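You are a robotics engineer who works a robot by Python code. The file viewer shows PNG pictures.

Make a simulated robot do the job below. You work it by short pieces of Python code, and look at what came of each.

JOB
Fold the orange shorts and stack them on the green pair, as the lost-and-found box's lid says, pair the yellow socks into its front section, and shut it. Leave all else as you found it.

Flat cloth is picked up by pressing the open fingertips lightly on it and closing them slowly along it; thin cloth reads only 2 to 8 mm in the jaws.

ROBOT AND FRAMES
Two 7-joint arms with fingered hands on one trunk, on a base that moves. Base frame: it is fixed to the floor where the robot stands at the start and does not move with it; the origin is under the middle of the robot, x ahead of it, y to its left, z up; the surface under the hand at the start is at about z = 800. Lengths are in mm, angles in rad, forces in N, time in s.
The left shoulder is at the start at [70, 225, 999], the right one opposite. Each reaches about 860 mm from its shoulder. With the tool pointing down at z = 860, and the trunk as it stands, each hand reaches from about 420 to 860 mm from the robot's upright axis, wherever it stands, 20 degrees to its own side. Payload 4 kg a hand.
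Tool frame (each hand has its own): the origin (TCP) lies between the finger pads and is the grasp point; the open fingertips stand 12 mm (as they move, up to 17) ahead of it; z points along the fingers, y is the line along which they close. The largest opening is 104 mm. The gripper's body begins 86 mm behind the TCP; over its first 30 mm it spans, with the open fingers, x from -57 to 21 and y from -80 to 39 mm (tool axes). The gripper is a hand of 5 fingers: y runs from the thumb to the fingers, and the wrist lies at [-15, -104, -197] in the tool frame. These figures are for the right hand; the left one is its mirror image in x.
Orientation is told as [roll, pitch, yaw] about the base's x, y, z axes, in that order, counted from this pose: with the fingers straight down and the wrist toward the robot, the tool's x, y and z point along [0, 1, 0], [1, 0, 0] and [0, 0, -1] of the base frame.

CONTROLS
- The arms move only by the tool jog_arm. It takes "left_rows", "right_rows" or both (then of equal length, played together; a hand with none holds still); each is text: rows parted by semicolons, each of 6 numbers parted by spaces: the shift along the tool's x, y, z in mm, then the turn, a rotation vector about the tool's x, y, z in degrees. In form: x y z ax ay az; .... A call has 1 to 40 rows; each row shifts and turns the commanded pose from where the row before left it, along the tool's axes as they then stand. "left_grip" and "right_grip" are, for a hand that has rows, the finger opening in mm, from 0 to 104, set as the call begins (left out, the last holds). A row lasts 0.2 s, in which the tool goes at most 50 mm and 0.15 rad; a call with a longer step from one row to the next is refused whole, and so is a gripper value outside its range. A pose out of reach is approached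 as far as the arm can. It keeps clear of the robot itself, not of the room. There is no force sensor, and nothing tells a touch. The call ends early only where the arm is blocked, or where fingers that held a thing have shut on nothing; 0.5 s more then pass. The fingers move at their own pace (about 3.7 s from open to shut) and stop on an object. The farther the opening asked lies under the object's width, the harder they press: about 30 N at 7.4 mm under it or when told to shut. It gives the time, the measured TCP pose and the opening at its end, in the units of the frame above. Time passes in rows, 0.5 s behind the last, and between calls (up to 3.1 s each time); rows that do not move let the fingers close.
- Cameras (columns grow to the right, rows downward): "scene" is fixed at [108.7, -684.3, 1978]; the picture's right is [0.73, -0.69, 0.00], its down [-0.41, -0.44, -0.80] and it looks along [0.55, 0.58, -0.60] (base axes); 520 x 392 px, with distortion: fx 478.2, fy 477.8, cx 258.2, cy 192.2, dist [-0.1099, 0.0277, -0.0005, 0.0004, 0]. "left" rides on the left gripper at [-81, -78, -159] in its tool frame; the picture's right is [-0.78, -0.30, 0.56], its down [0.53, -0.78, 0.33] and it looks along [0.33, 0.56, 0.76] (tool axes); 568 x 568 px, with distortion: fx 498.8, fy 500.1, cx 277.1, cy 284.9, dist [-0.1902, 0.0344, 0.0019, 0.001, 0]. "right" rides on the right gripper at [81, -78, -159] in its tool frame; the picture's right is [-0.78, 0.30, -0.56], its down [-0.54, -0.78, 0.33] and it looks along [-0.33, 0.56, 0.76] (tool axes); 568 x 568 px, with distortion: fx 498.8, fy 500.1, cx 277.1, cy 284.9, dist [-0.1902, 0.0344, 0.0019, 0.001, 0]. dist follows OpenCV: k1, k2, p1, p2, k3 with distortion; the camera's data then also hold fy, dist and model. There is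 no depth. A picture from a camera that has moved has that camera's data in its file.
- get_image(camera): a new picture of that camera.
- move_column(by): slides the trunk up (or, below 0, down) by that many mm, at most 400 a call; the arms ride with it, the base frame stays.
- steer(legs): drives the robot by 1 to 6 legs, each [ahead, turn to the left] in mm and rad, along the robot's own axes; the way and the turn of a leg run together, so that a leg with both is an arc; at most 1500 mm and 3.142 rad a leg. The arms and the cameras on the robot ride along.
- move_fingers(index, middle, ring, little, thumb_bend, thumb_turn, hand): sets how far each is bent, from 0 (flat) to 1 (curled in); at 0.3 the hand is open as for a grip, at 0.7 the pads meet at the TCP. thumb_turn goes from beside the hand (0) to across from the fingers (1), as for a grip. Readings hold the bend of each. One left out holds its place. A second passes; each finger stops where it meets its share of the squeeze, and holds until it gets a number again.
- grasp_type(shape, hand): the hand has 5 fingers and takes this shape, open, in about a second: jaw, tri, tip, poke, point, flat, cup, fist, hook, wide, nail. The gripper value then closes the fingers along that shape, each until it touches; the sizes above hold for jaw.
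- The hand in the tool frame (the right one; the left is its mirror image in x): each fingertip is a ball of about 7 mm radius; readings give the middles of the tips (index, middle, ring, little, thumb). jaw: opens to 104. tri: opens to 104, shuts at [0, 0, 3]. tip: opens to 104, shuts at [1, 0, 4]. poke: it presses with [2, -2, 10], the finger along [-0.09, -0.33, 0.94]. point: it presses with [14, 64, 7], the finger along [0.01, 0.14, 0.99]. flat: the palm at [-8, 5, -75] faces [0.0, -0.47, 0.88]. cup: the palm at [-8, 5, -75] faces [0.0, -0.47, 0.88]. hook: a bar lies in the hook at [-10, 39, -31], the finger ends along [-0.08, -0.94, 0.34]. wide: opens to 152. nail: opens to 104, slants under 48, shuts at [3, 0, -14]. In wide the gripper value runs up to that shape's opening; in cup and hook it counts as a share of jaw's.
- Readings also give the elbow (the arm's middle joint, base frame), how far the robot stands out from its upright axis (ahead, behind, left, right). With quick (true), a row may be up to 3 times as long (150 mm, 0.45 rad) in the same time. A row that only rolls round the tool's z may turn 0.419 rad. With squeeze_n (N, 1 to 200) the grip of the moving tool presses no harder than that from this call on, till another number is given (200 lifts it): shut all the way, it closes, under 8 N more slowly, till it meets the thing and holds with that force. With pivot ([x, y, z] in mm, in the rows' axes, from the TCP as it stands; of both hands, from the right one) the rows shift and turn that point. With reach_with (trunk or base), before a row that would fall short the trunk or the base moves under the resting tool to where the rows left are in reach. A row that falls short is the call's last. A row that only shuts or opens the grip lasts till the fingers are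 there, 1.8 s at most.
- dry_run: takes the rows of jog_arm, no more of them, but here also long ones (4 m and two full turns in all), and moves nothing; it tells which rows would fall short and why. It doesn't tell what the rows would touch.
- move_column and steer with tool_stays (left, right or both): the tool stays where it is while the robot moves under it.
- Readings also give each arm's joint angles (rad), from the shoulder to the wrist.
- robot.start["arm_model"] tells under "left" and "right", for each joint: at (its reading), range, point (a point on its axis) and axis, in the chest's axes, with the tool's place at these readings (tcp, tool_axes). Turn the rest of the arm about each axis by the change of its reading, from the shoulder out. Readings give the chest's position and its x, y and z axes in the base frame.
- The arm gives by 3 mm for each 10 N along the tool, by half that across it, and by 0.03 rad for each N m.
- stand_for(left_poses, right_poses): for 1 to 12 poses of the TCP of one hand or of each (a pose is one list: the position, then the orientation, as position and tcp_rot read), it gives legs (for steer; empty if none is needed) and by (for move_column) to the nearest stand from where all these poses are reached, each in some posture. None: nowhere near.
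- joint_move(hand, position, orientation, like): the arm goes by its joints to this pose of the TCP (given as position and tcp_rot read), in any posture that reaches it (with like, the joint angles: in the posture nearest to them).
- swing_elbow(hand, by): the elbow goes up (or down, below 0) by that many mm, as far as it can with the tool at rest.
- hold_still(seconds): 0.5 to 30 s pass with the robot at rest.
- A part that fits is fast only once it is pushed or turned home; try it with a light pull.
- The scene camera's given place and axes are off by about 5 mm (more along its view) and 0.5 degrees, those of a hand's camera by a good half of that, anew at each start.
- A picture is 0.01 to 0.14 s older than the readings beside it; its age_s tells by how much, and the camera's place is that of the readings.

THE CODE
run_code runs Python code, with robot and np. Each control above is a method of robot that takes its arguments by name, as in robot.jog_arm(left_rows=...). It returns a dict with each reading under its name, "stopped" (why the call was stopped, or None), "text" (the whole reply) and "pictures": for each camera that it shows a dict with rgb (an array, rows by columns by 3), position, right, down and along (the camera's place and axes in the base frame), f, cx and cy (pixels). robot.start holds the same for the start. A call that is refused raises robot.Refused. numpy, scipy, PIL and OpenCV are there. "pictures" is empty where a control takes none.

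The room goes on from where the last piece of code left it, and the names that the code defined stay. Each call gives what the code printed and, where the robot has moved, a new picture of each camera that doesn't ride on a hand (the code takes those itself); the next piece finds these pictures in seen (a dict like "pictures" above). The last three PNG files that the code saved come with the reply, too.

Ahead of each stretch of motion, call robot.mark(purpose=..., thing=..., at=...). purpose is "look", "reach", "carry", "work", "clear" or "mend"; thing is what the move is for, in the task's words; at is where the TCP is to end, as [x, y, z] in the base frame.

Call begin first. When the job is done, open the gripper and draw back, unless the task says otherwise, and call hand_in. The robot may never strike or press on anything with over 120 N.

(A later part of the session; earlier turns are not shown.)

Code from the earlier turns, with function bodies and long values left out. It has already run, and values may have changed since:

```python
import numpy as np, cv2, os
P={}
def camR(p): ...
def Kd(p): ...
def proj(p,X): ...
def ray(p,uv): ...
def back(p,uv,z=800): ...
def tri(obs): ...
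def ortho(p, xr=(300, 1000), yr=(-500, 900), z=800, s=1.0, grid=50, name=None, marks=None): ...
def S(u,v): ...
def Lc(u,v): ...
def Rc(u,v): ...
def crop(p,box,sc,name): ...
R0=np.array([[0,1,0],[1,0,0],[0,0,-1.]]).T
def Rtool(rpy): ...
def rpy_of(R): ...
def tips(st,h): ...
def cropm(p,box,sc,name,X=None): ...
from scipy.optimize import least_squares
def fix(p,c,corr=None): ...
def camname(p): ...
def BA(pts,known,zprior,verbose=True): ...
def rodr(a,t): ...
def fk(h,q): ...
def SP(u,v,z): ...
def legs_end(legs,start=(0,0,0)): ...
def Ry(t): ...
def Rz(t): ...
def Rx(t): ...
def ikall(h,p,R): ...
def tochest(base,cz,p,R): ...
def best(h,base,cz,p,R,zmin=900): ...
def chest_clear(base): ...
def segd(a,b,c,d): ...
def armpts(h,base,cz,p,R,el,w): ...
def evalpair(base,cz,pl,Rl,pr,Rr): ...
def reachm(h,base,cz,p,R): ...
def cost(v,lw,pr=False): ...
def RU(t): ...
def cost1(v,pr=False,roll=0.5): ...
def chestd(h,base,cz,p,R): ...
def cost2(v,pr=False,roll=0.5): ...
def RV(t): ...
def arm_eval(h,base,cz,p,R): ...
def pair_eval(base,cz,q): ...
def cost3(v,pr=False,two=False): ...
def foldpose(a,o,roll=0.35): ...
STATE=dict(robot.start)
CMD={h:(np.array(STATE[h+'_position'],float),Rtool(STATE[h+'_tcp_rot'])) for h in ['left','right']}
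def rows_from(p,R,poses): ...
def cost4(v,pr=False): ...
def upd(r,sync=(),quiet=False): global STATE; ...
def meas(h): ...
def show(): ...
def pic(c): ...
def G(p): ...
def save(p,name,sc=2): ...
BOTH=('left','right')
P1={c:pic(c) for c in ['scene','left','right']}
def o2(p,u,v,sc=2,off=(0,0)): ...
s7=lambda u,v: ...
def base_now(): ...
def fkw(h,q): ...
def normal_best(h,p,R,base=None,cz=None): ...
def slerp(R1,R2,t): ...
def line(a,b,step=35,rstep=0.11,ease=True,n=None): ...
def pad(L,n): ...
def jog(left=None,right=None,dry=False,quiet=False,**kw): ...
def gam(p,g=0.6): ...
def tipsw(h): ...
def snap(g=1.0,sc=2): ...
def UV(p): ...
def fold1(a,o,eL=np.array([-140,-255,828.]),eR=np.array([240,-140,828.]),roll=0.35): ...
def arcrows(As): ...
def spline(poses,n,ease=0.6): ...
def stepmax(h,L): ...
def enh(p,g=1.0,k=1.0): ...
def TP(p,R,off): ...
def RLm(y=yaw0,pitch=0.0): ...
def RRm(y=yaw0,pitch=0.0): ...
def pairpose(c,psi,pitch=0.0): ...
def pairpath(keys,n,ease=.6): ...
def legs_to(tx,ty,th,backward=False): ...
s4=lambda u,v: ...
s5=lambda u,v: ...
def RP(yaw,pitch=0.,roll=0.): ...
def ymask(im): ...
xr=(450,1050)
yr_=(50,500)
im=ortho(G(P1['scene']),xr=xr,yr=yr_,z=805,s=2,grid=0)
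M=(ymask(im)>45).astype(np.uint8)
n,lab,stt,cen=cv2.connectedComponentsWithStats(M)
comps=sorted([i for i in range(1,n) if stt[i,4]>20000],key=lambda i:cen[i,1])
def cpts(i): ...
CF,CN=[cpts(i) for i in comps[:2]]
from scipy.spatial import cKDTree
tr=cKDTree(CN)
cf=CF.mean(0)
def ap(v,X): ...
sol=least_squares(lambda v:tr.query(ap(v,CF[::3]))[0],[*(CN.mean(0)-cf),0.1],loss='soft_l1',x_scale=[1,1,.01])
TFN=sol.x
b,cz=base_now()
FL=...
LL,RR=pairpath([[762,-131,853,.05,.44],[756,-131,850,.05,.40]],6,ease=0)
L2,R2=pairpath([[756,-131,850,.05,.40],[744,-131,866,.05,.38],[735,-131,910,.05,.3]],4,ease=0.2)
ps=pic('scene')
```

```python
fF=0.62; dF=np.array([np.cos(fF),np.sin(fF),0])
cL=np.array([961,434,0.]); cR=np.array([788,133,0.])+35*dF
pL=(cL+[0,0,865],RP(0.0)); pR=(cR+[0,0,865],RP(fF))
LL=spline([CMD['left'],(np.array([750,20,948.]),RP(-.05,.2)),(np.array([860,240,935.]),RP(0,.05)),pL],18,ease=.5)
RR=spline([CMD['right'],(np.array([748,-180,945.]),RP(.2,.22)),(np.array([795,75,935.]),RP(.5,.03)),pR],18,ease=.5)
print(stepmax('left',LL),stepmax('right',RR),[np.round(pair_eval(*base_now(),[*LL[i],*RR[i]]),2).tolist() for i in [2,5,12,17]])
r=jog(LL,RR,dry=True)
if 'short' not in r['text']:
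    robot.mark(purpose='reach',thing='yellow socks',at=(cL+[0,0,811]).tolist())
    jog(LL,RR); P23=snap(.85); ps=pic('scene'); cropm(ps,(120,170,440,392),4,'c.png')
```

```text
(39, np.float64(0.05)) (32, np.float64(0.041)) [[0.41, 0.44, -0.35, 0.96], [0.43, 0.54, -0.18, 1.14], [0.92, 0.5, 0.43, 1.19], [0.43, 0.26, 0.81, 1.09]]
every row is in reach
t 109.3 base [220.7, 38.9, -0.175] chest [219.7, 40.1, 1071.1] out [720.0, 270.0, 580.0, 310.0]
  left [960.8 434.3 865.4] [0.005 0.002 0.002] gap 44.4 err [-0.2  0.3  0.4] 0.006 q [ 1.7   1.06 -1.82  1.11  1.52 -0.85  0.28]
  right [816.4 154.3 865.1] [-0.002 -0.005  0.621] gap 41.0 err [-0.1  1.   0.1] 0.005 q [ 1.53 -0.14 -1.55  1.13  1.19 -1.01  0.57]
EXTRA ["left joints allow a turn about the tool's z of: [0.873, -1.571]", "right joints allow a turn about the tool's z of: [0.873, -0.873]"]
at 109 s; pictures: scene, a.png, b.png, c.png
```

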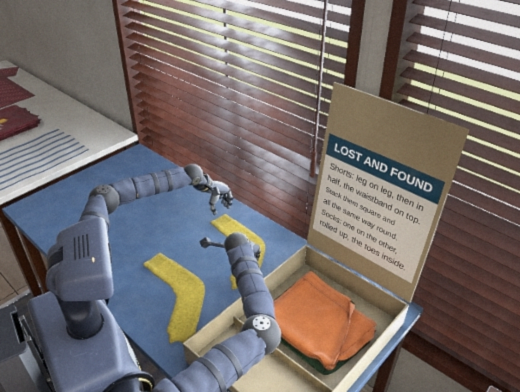

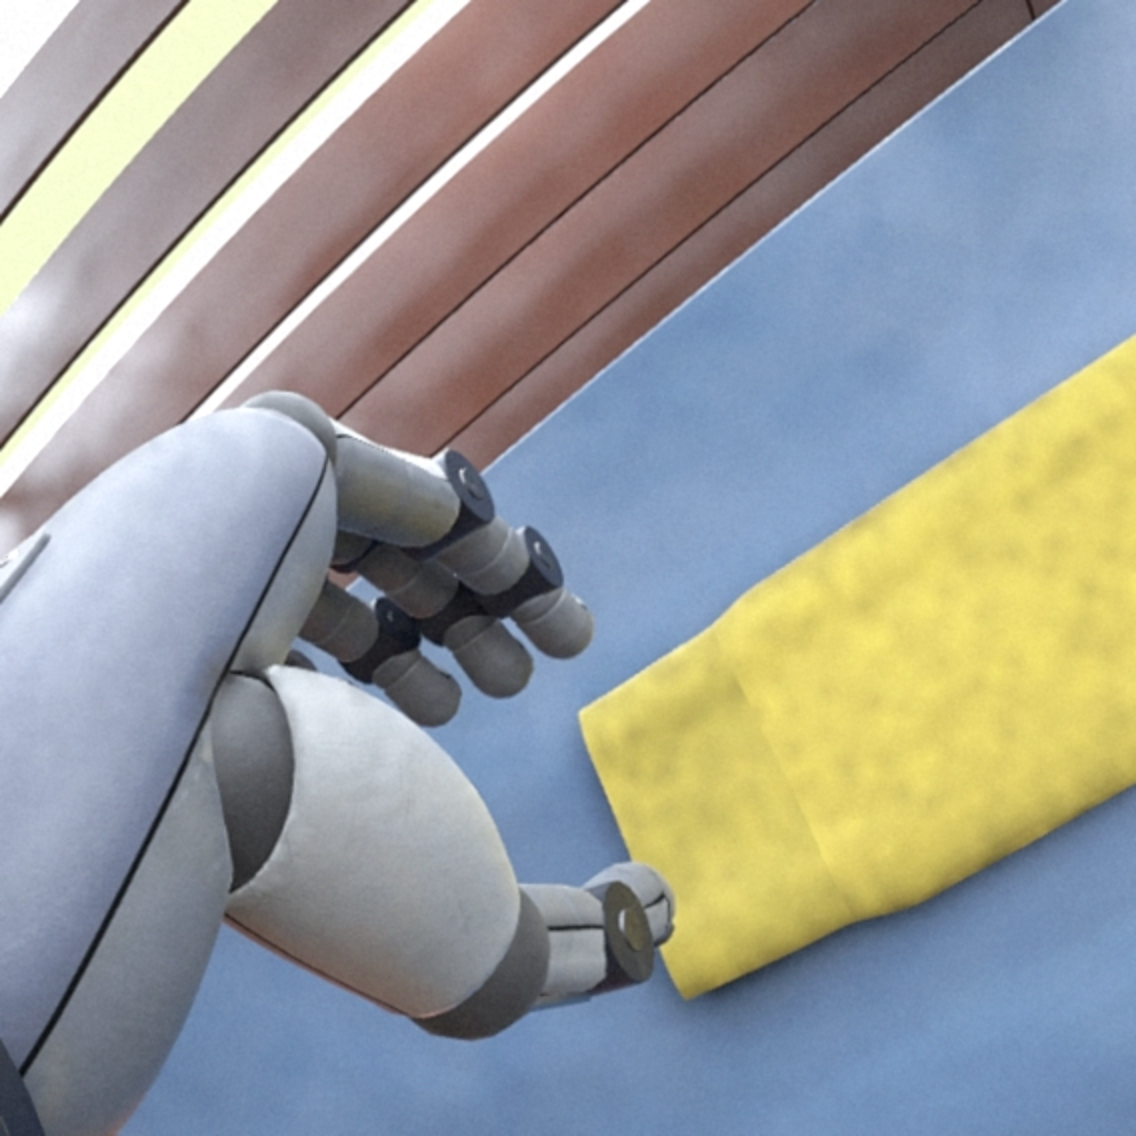

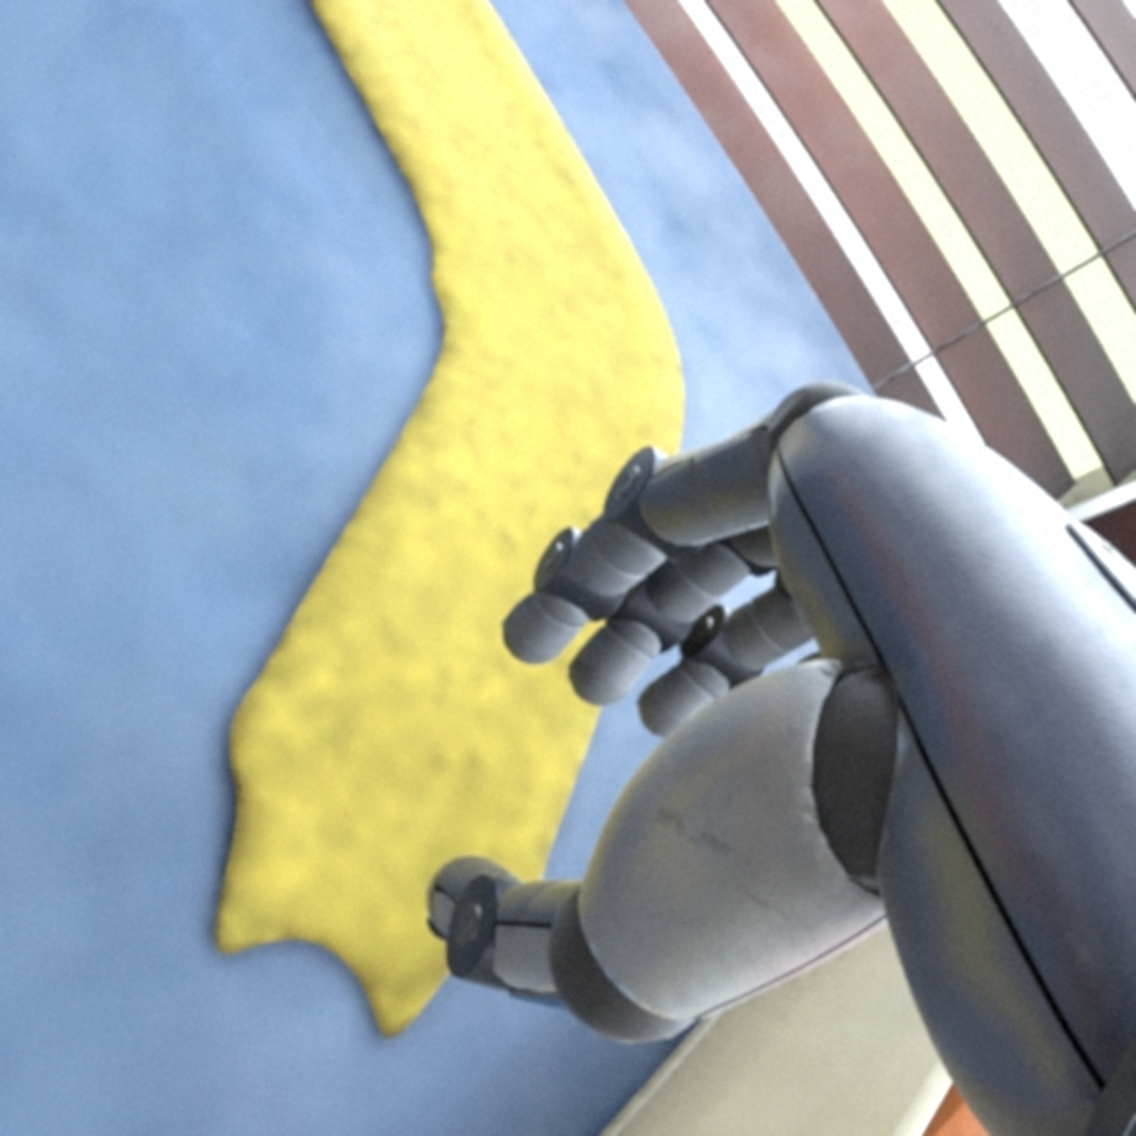

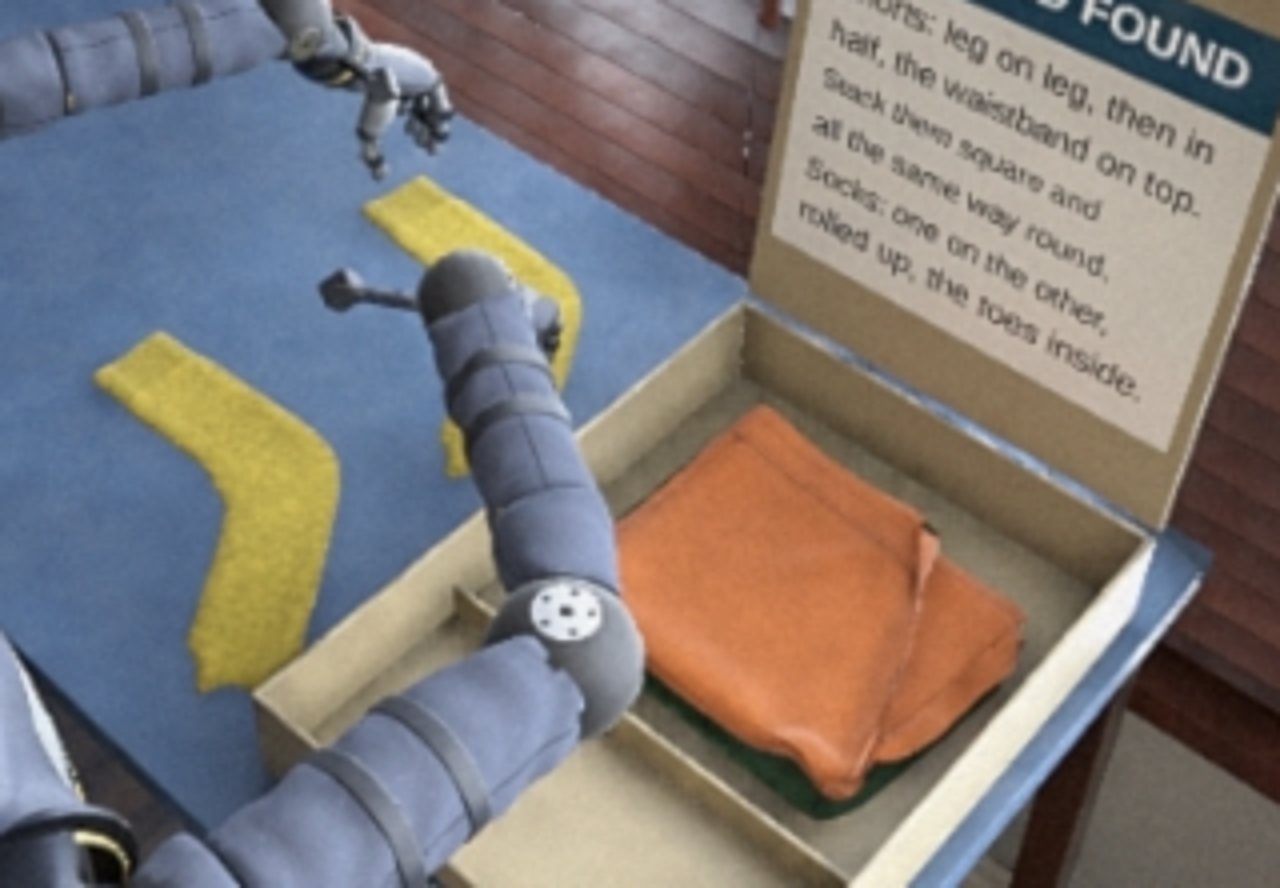

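```python
print(back(G(P23['left']),[o2(None,580,712)[1],o2(None,686,999)[1]],805).round(1), back(G(P23['right']),[o2(None,228,953)[1],o2(None,305,941)[1],o2(None,393,1036)[1]],804).round(1))
print(tipsw('left'),tipsw('right'))
```

```text
[[1000.7  457.6  805. ]
 [ 921.6  457.3  805. ]] [[764.7 145.1 804. ]
 [781.1 138.6 804. ]
 [788.8 109.6 804. ]]
[[990.1 428.  861.2]
 [989.3 445.1 861.6]
 [991.  462.4 865.4]
 [992.9 477.7 877.8]
 [930.1 433.6 861.6]] [[835.3 175.2 861.2]
 [844.9 160.8 860.9]
 [854.8 146.6 865.2]
 [865.1 136.5 877.3]
 [793.4 137.5 861.6]]
at 109 s; pictures: none, as the robot has not moved
```

```python
cL=np.array([961,432,0.]); cR=np.array([782,131,0.])+36*dF
zs=[846,829,818,813,811.3]
LL=[(cL+[0,0,z],RP(0)) for z in zs]; RR=[(cR+[0,0,z],RP(fF)) for z in zs]
robot.mark(purpose='reach',thing='yellow socks',at=LL[-1][0].tolist())
jog(LL,RR); print(tipsw('left')[:,2],tipsw('right')[:,2])
RR=[(cR+dF*min(19,19*(i+1)/7)+[0,0,811.3],RP(fF)) for i in range(9)]
jog([LL[-1]]*9,RR,left_grip=0,right_grip=0)
for h in BOTH: print(STATE[h+'_fingertips'])
P24=snap(.85); ps=pic('scene'); cropm(ps,(120,170,340,370),5,'c.png')
```

```text
t 110.6 base [220.7, 38.9, -0.175] chest [218.9, 39.9, 1070.8] out [720.0, 270.0, 580.0, 310.0]
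  left [960.3 432.1 813. ] [ 0.005 -0.002  0.002] gap 44.3 err [-0.7  0.1  1.7] 0.006 q [ 1.62  1.04 -1.87  1.09  1.52 -0.73  0.31]
  right [811.2 152.4 813.1] [-0.003 -0.007  0.621] gap 41.1 err [-0.1  0.5  1.8] 0.008 q [ 1.44 -0.13 -1.6   1.15  1.1  -0.95  0.61]
EXTRA ["left joints allow a turn about the tool's z of: [0.873, -1.571]", "right joints allow a turn about the tool's z of: [0.873, -0.873]"]
[808.9 809.3 813.1 825.5 809. ] [809.3 808.9 813.3 825.4 809.5]
t 113.0 base [220.7, 38.9, -0.175] chest [218.6, 39.8, 1070.7] out [700.0, 270.0, 580.0, 310.0]
  left [960.  432.  813.9] [ 0.005 -0.002  0.002] gap 0.0 err [-1.   0.   2.6] 0.006 q [ 1.62  1.04 -1.87  1.09  1.52 -0.73  0.31]
  right [826.  163.7 813.5] [-0.002 -0.007  0.623] gap 0.0 err [-0.8  0.7  2.2] 0.008 q [ 1.44 -0.19 -1.58  1.02  1.14 -0.93  0.53]
EXTRA ["left joints allow a turn about the tool's z of: [0.873, -1.571]", "right joints allow a turn about the tool's z of: [0.698, -0.698]"]
[[-6.5, 2.4, 3.6], [11.4, 1.9, 5.6], [27.5, 1.8, 0.6], [41.8, 2.2, -11.9], [-0.2, -13.8, 3.4]]
[[7.6, 2.9, 3.6], [-11.2, 3.4, 3.7], [-28.2, -1.1, 0.5], [-43.6, 2.1, -12.2], [-0.5, -10.4, 3.9]]
at 114 s; pictures: scene, a.png, b.png, c.png
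```

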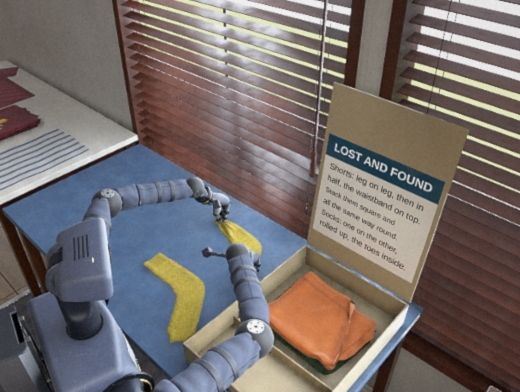

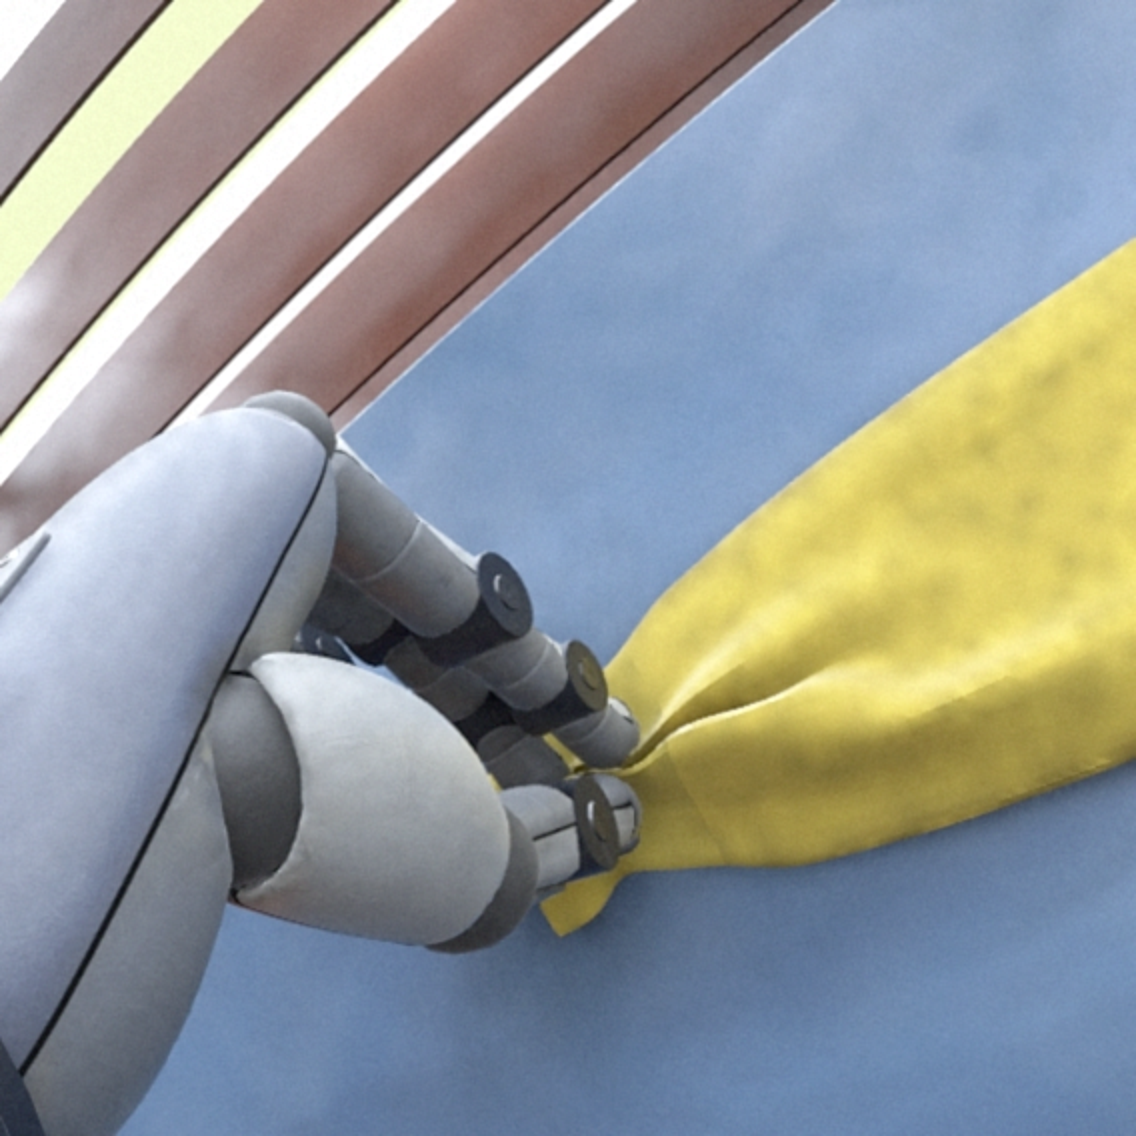

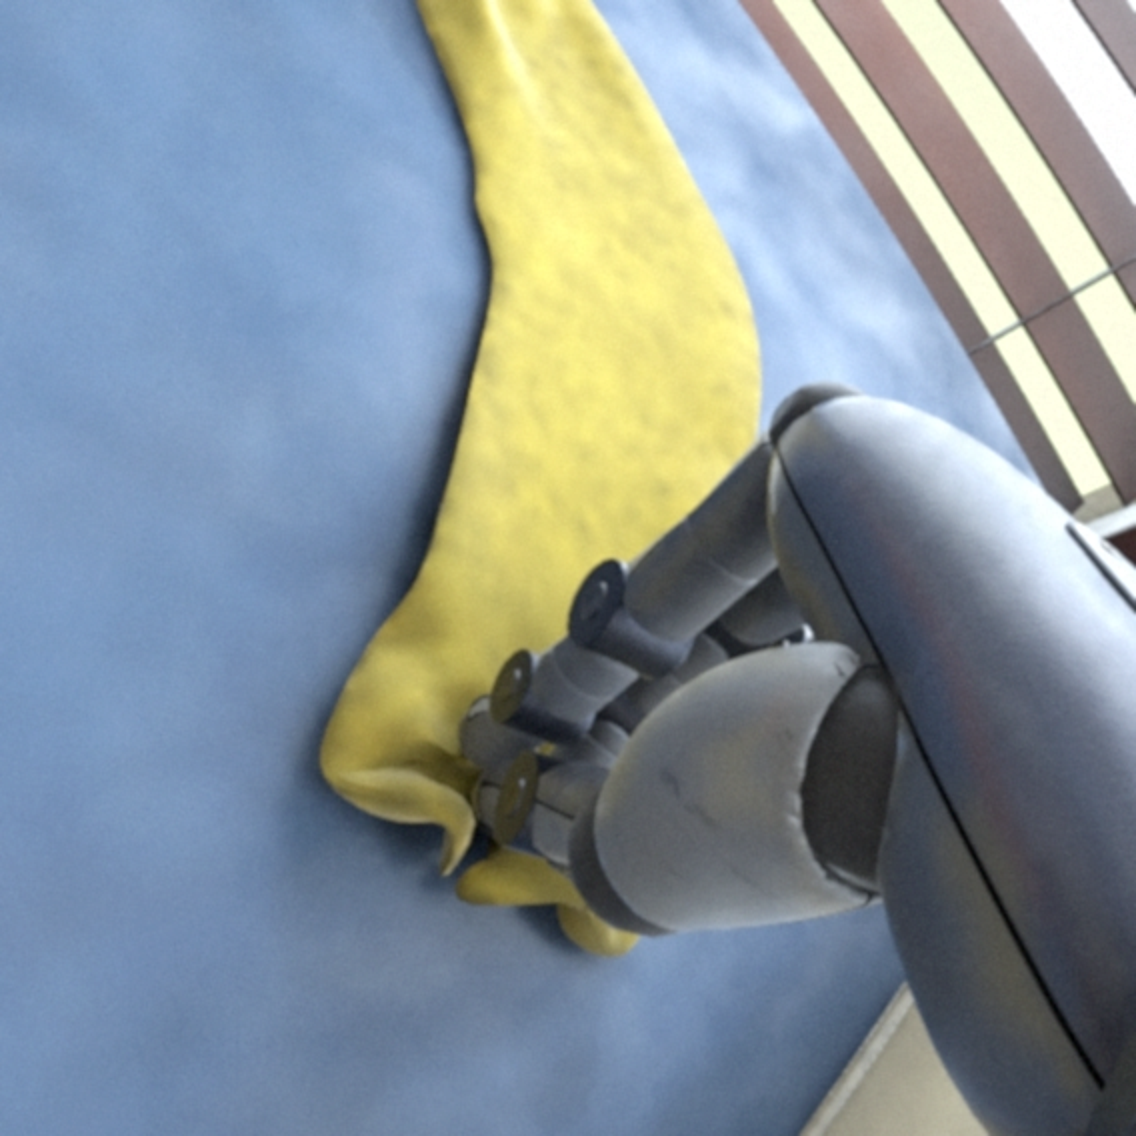

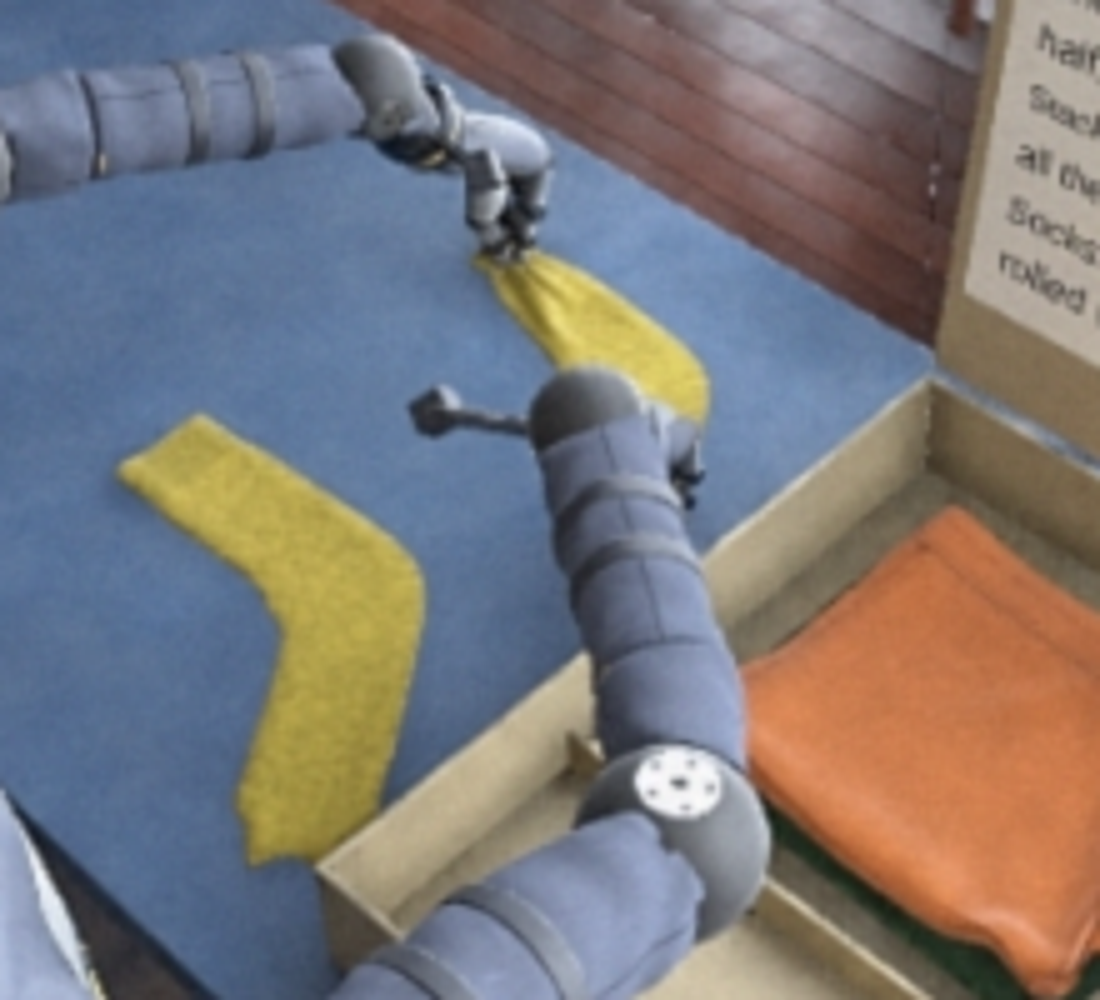

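```python
gL=CMD['left'][0].copy(); gR=CMD['right'][0].copy()
off=[(0,4),(-2,13),(-7,26),(-15,38),(-22,44)]
LL=[(gL+[dx,0,dz],RP(0)) for dx,dz in off]; RR=[(gR+[dx,0,dz],RP(fF)) for dx,dz in off]
robot.mark(purpose='carry',thing='yellow socks',at=[654,418,815])
jog(LL,RR)
P25=snap(.85); ps=pic('scene'); cropm(ps,(120,170,340,370),5,'c.png')
```

```text
t 115.8 base [220.7, 38.9, -0.175] chest [219.9, 40.2, 1072.3] out [680.0, 270.0, 580.0, 310.0]
  left [938.3 432.5 855. ] [0.005 0.002 0.002] gap 0.0 err [-0.7  0.5 -0.3] 0.006 q [ 1.72  1.13 -1.86  1.24  1.45 -0.83  0.37]
  right [805.1 163.8 855.5] [-0.002 -0.005  0.621] gap 0.0 err [0.3 0.8 0.2] 0.005 q [ 1.51 -0.15 -1.56  1.17  1.15 -1.02  0.62]
EXTRA ["left joints allow a turn about the tool's z of: [1.047, -1.92]", "right joints allow a turn about the tool's z of: [0.698, -0.873]"]
at 116 s; pictures: scene, a.png, b.png, c.png
```

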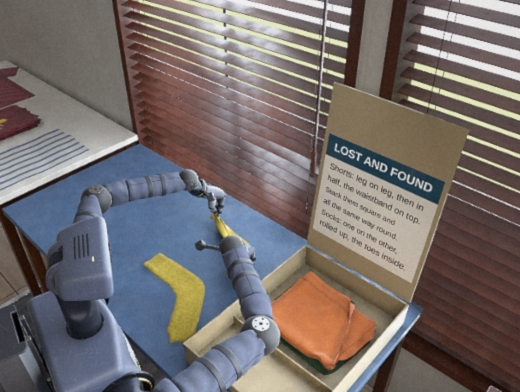

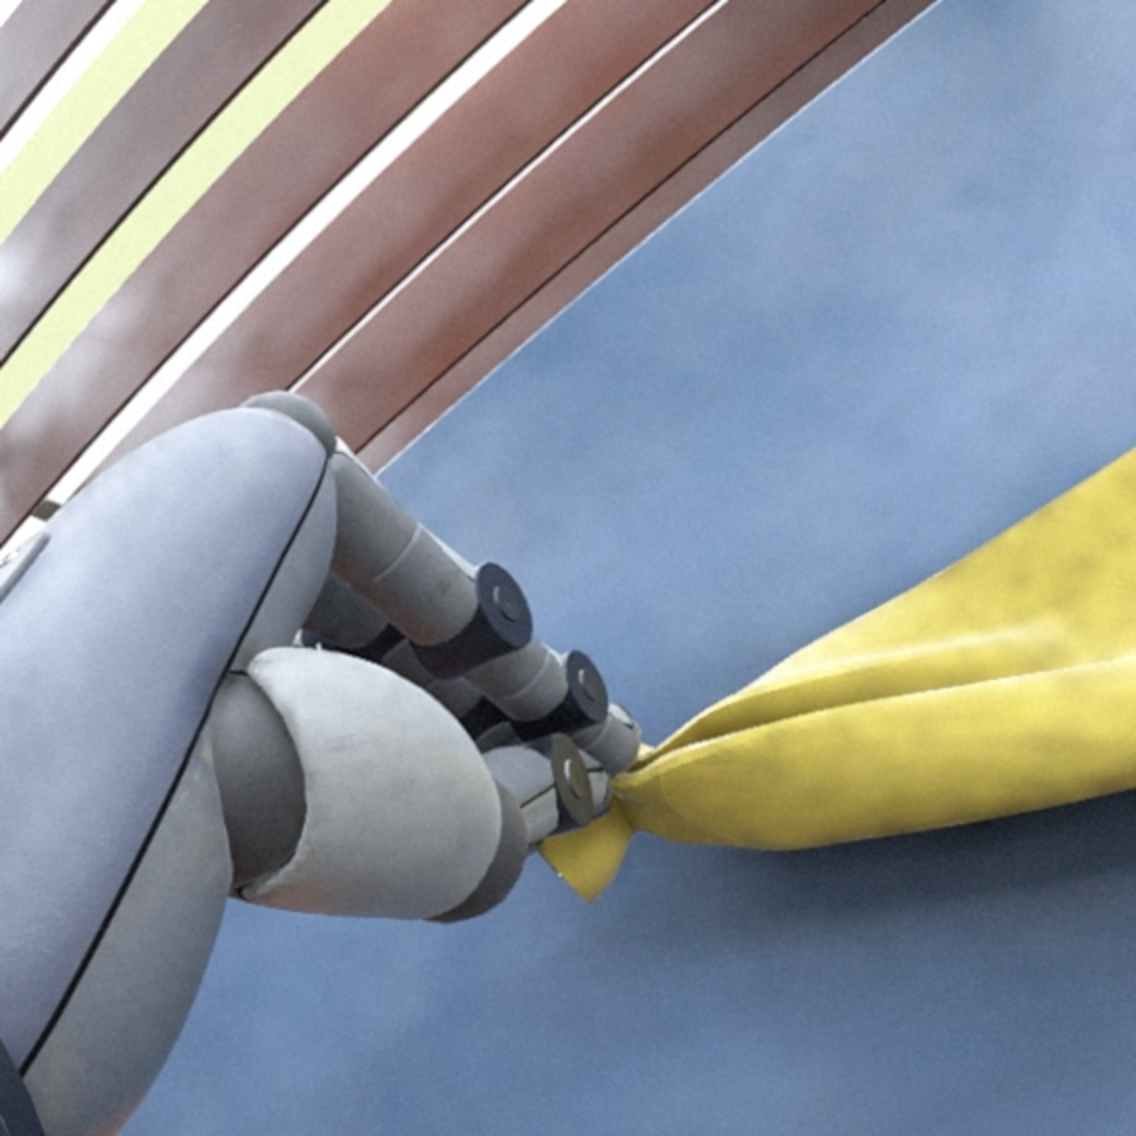

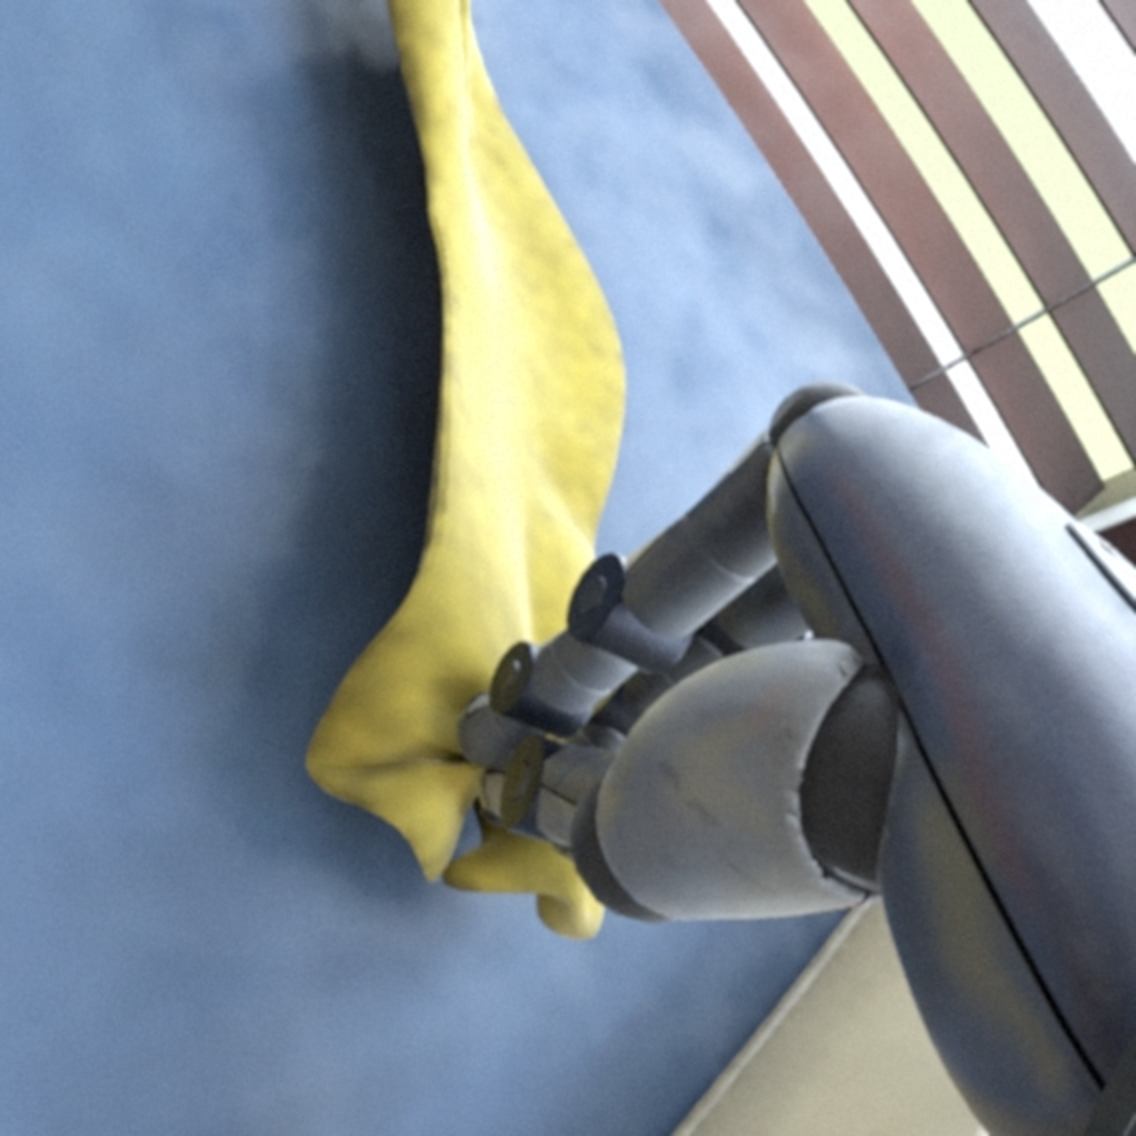

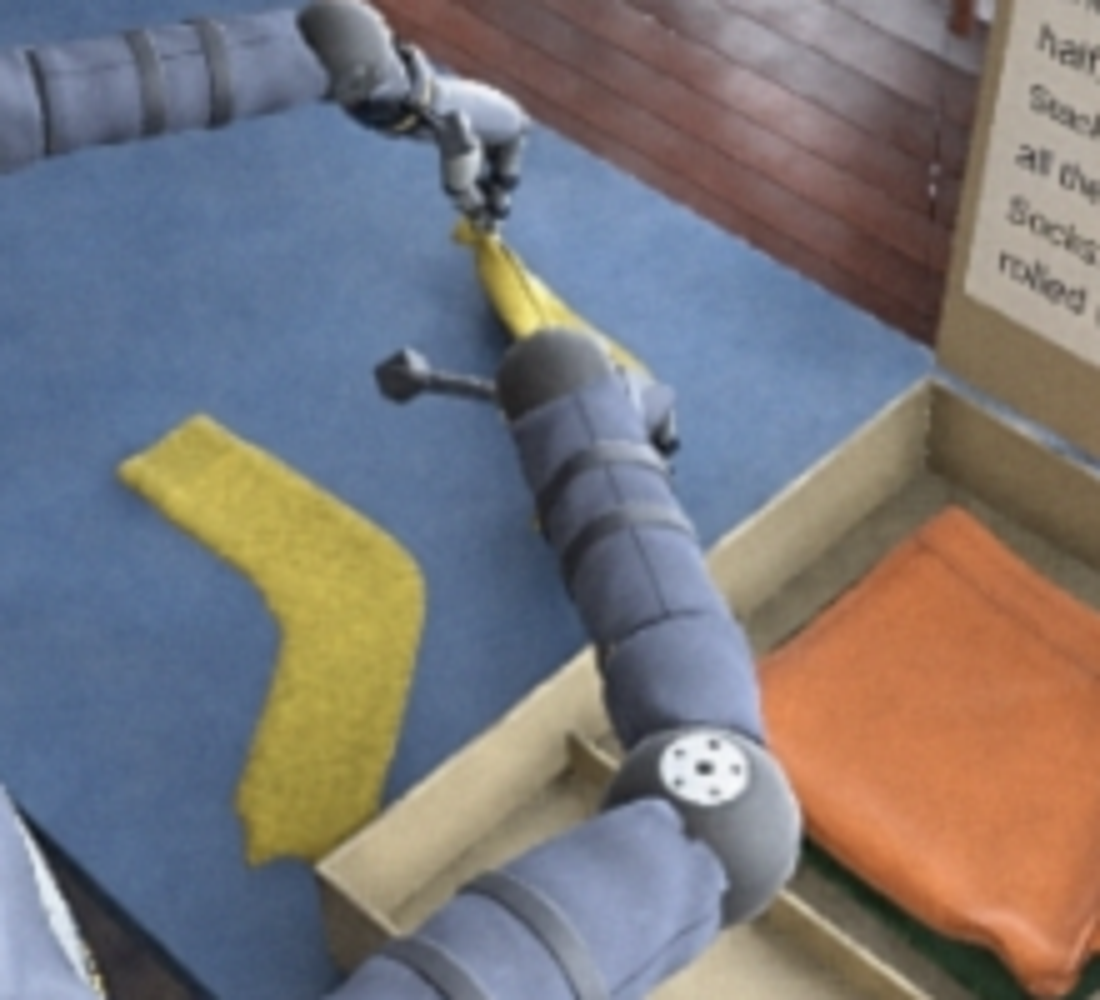

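```python
robot.mark(purpose='carry',thing='yellow socks',at=[654,418,815])
r=upd(robot.steer(legs=[[-75,0]]),BOTH)
tL=np.r_[ap(TFN,gL),0]; tR=np.r_[ap(TFN,gR),0]; print(tL,tR)
ch=(tL-tR)/np.linalg.norm(tL-tR); nn=np.array([ch[1],-ch[0],0])
dy=TFN[2]
KL=[CMD['left'],(tL-ch*4+nn*75+[0,0,853],RP(dy*.8)),(tL-ch*4+nn*22+[0,0,838],RP(dy)),(tL-ch*1+[0,0,816.5],RP(dy))]
KR=[CMD['right'],(tR+ch*4+nn*50+[10,12,853],RP(fF+dy*.8)),(tR+ch*4+nn*18+[0,0,838],RP(fF+dy)),(tR+ch*1+[0,0,816.5],RP(fF+dy))]
LL=spline(KL,14,ease=.7); RR=spline(KR,14,ease=.7)
print([round(np.linalg.norm(a[0]-b_[0])) for a,b_ in zip(LL,RR)],np.linalg.norm(gL-gR),[a[0].round().tolist() for a in RR[::2]])
r=jog(LL,RR,dry=True)
```

```text
t 117.7 base [150.6, 53.6, -0.171] chest [148.7, 52.9, 1072.3] out [680.0, 270.0, 580.0, 310.0]
  left [867.7 444.1 854.7] [0. 0. 0.] gap 0.0 err [0. 0. 0.] 0.0 q [ 1.71  1.13 -1.85  1.24  1.46 -0.83  0.36]
  right [733.1 175.6 855.1] [ 0.    -0.002  0.621] gap 0.0 err [0. 0. 0.] 0.0 q [ 1.51 -0.14 -1.56  1.17  1.15 -1.02  0.62]
[653.77036484 417.78862438   0.        ] [553.8077598  134.22004957   0.        ]
[297, 293, 289, 285, 282, 280, 279, 279, 280, 286, 292, 296, 298, 299] 300.6720123704974 [[727.0, 172.0, 855.0], [705.0, 161.0, 855.0], [674.0, 147.0, 855.0], [639.0, 137.0, 854.0], [603.0, 133.0, 852.0], [573.0, 132.0, 839.0], [558.0, 134.0, 822.0]]
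every row is in reach
at 118 s; pictures: scene
```

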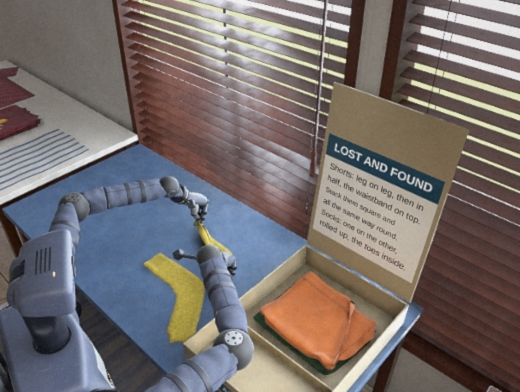

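```python
from scipy.interpolate import PchipInterpolator
def dual(KL,KR,n,ease=.6):
    PL=np.array([k[0] for k in KL]);PR=np.array([k[0] for k in KR])
    seg=np.maximum(np.linalg.norm(np.diff(PL,axis=0),axis=1),np.linalg.norm(np.diff(PR,axis=0),axis=1)); s=np.r_[0,np.cumsum(seg)]
    t=np.arange(1,n+1)/n; t=((1-ease)*t+ease*t*t*(3-2*t))*s[-1]; out=[]
    for P_,K in [(PL,KL),(PR,KR)]:
        f=PchipInterpolator(s,P_); o=[]
        for x in t:
            i=min(np.searchsorted(s,x,side='right')-1,len(seg)-1); o.append((f(x),slerp(K[i][1],K[i+1][1],(x-s[i])/seg[i])))
        out.append(o)
    return out
KL=[CMD['left'],(tL-ch*3+nn*62+[0,0,853],RP(dy*.8)),(tL-ch*3+nn*20+[0,0,838],RP(dy)),(tL-ch*1+[0,0,816.5],RP(dy))]
KR=[CMD['right'],(tR+ch*3+nn*58+[0,0,853],RP(fF+dy*.8)),(tR+ch*3+nn*20+[0,0,838],RP(fF+dy)),(tR+ch*1+[0,0,816.5],RP(fF+dy))]
LL,RR=dual(KL,KR,14,.7)
print([round(np.linalg.norm(a[0]-b_[0])) for a,b_ in zip(LL,RR)],min(a[0][1] for a in RR))
jog(LL,RR)
P26=snap(.85); ps=pic('scene'); cropm(ps,(100,190,280,370),6,'c.png')
```

```text
[300, 299, 298, 298, 297, 297, 296, 296, 295, 294, 294, 296, 297, 299] 117.76650276427046
t 120.9 base [150.7, 53.6, -0.171] chest [147.7, 52.4, 1073.4] out [480.0, 270.0, 620.0, 310.0]
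  left [652.9 416.  819. ] [ 0.    -0.003  0.119] gap 0.0 err [-0.5 -0.8  2.5] 0.006 q [ 1.69  1.7  -1.88  2.17  0.92 -0.99  0.98]
  right [553.7 134.6 817.6] [-0.003  0.002  0.74 ] gap 0.0 err [-0.4 -0.6  1.1] 0.005 q [ 1.44  0.12 -1.65  1.95  0.87 -1.17  1.05]
EXTRA ["left joints allow a turn about the tool's z of: [3.665, -2.094]", "right joints allow a turn about the tool's z of: [1.571, -2.443]"]
at 121 s; pictures: scene, a.png, b.png, c.png
```

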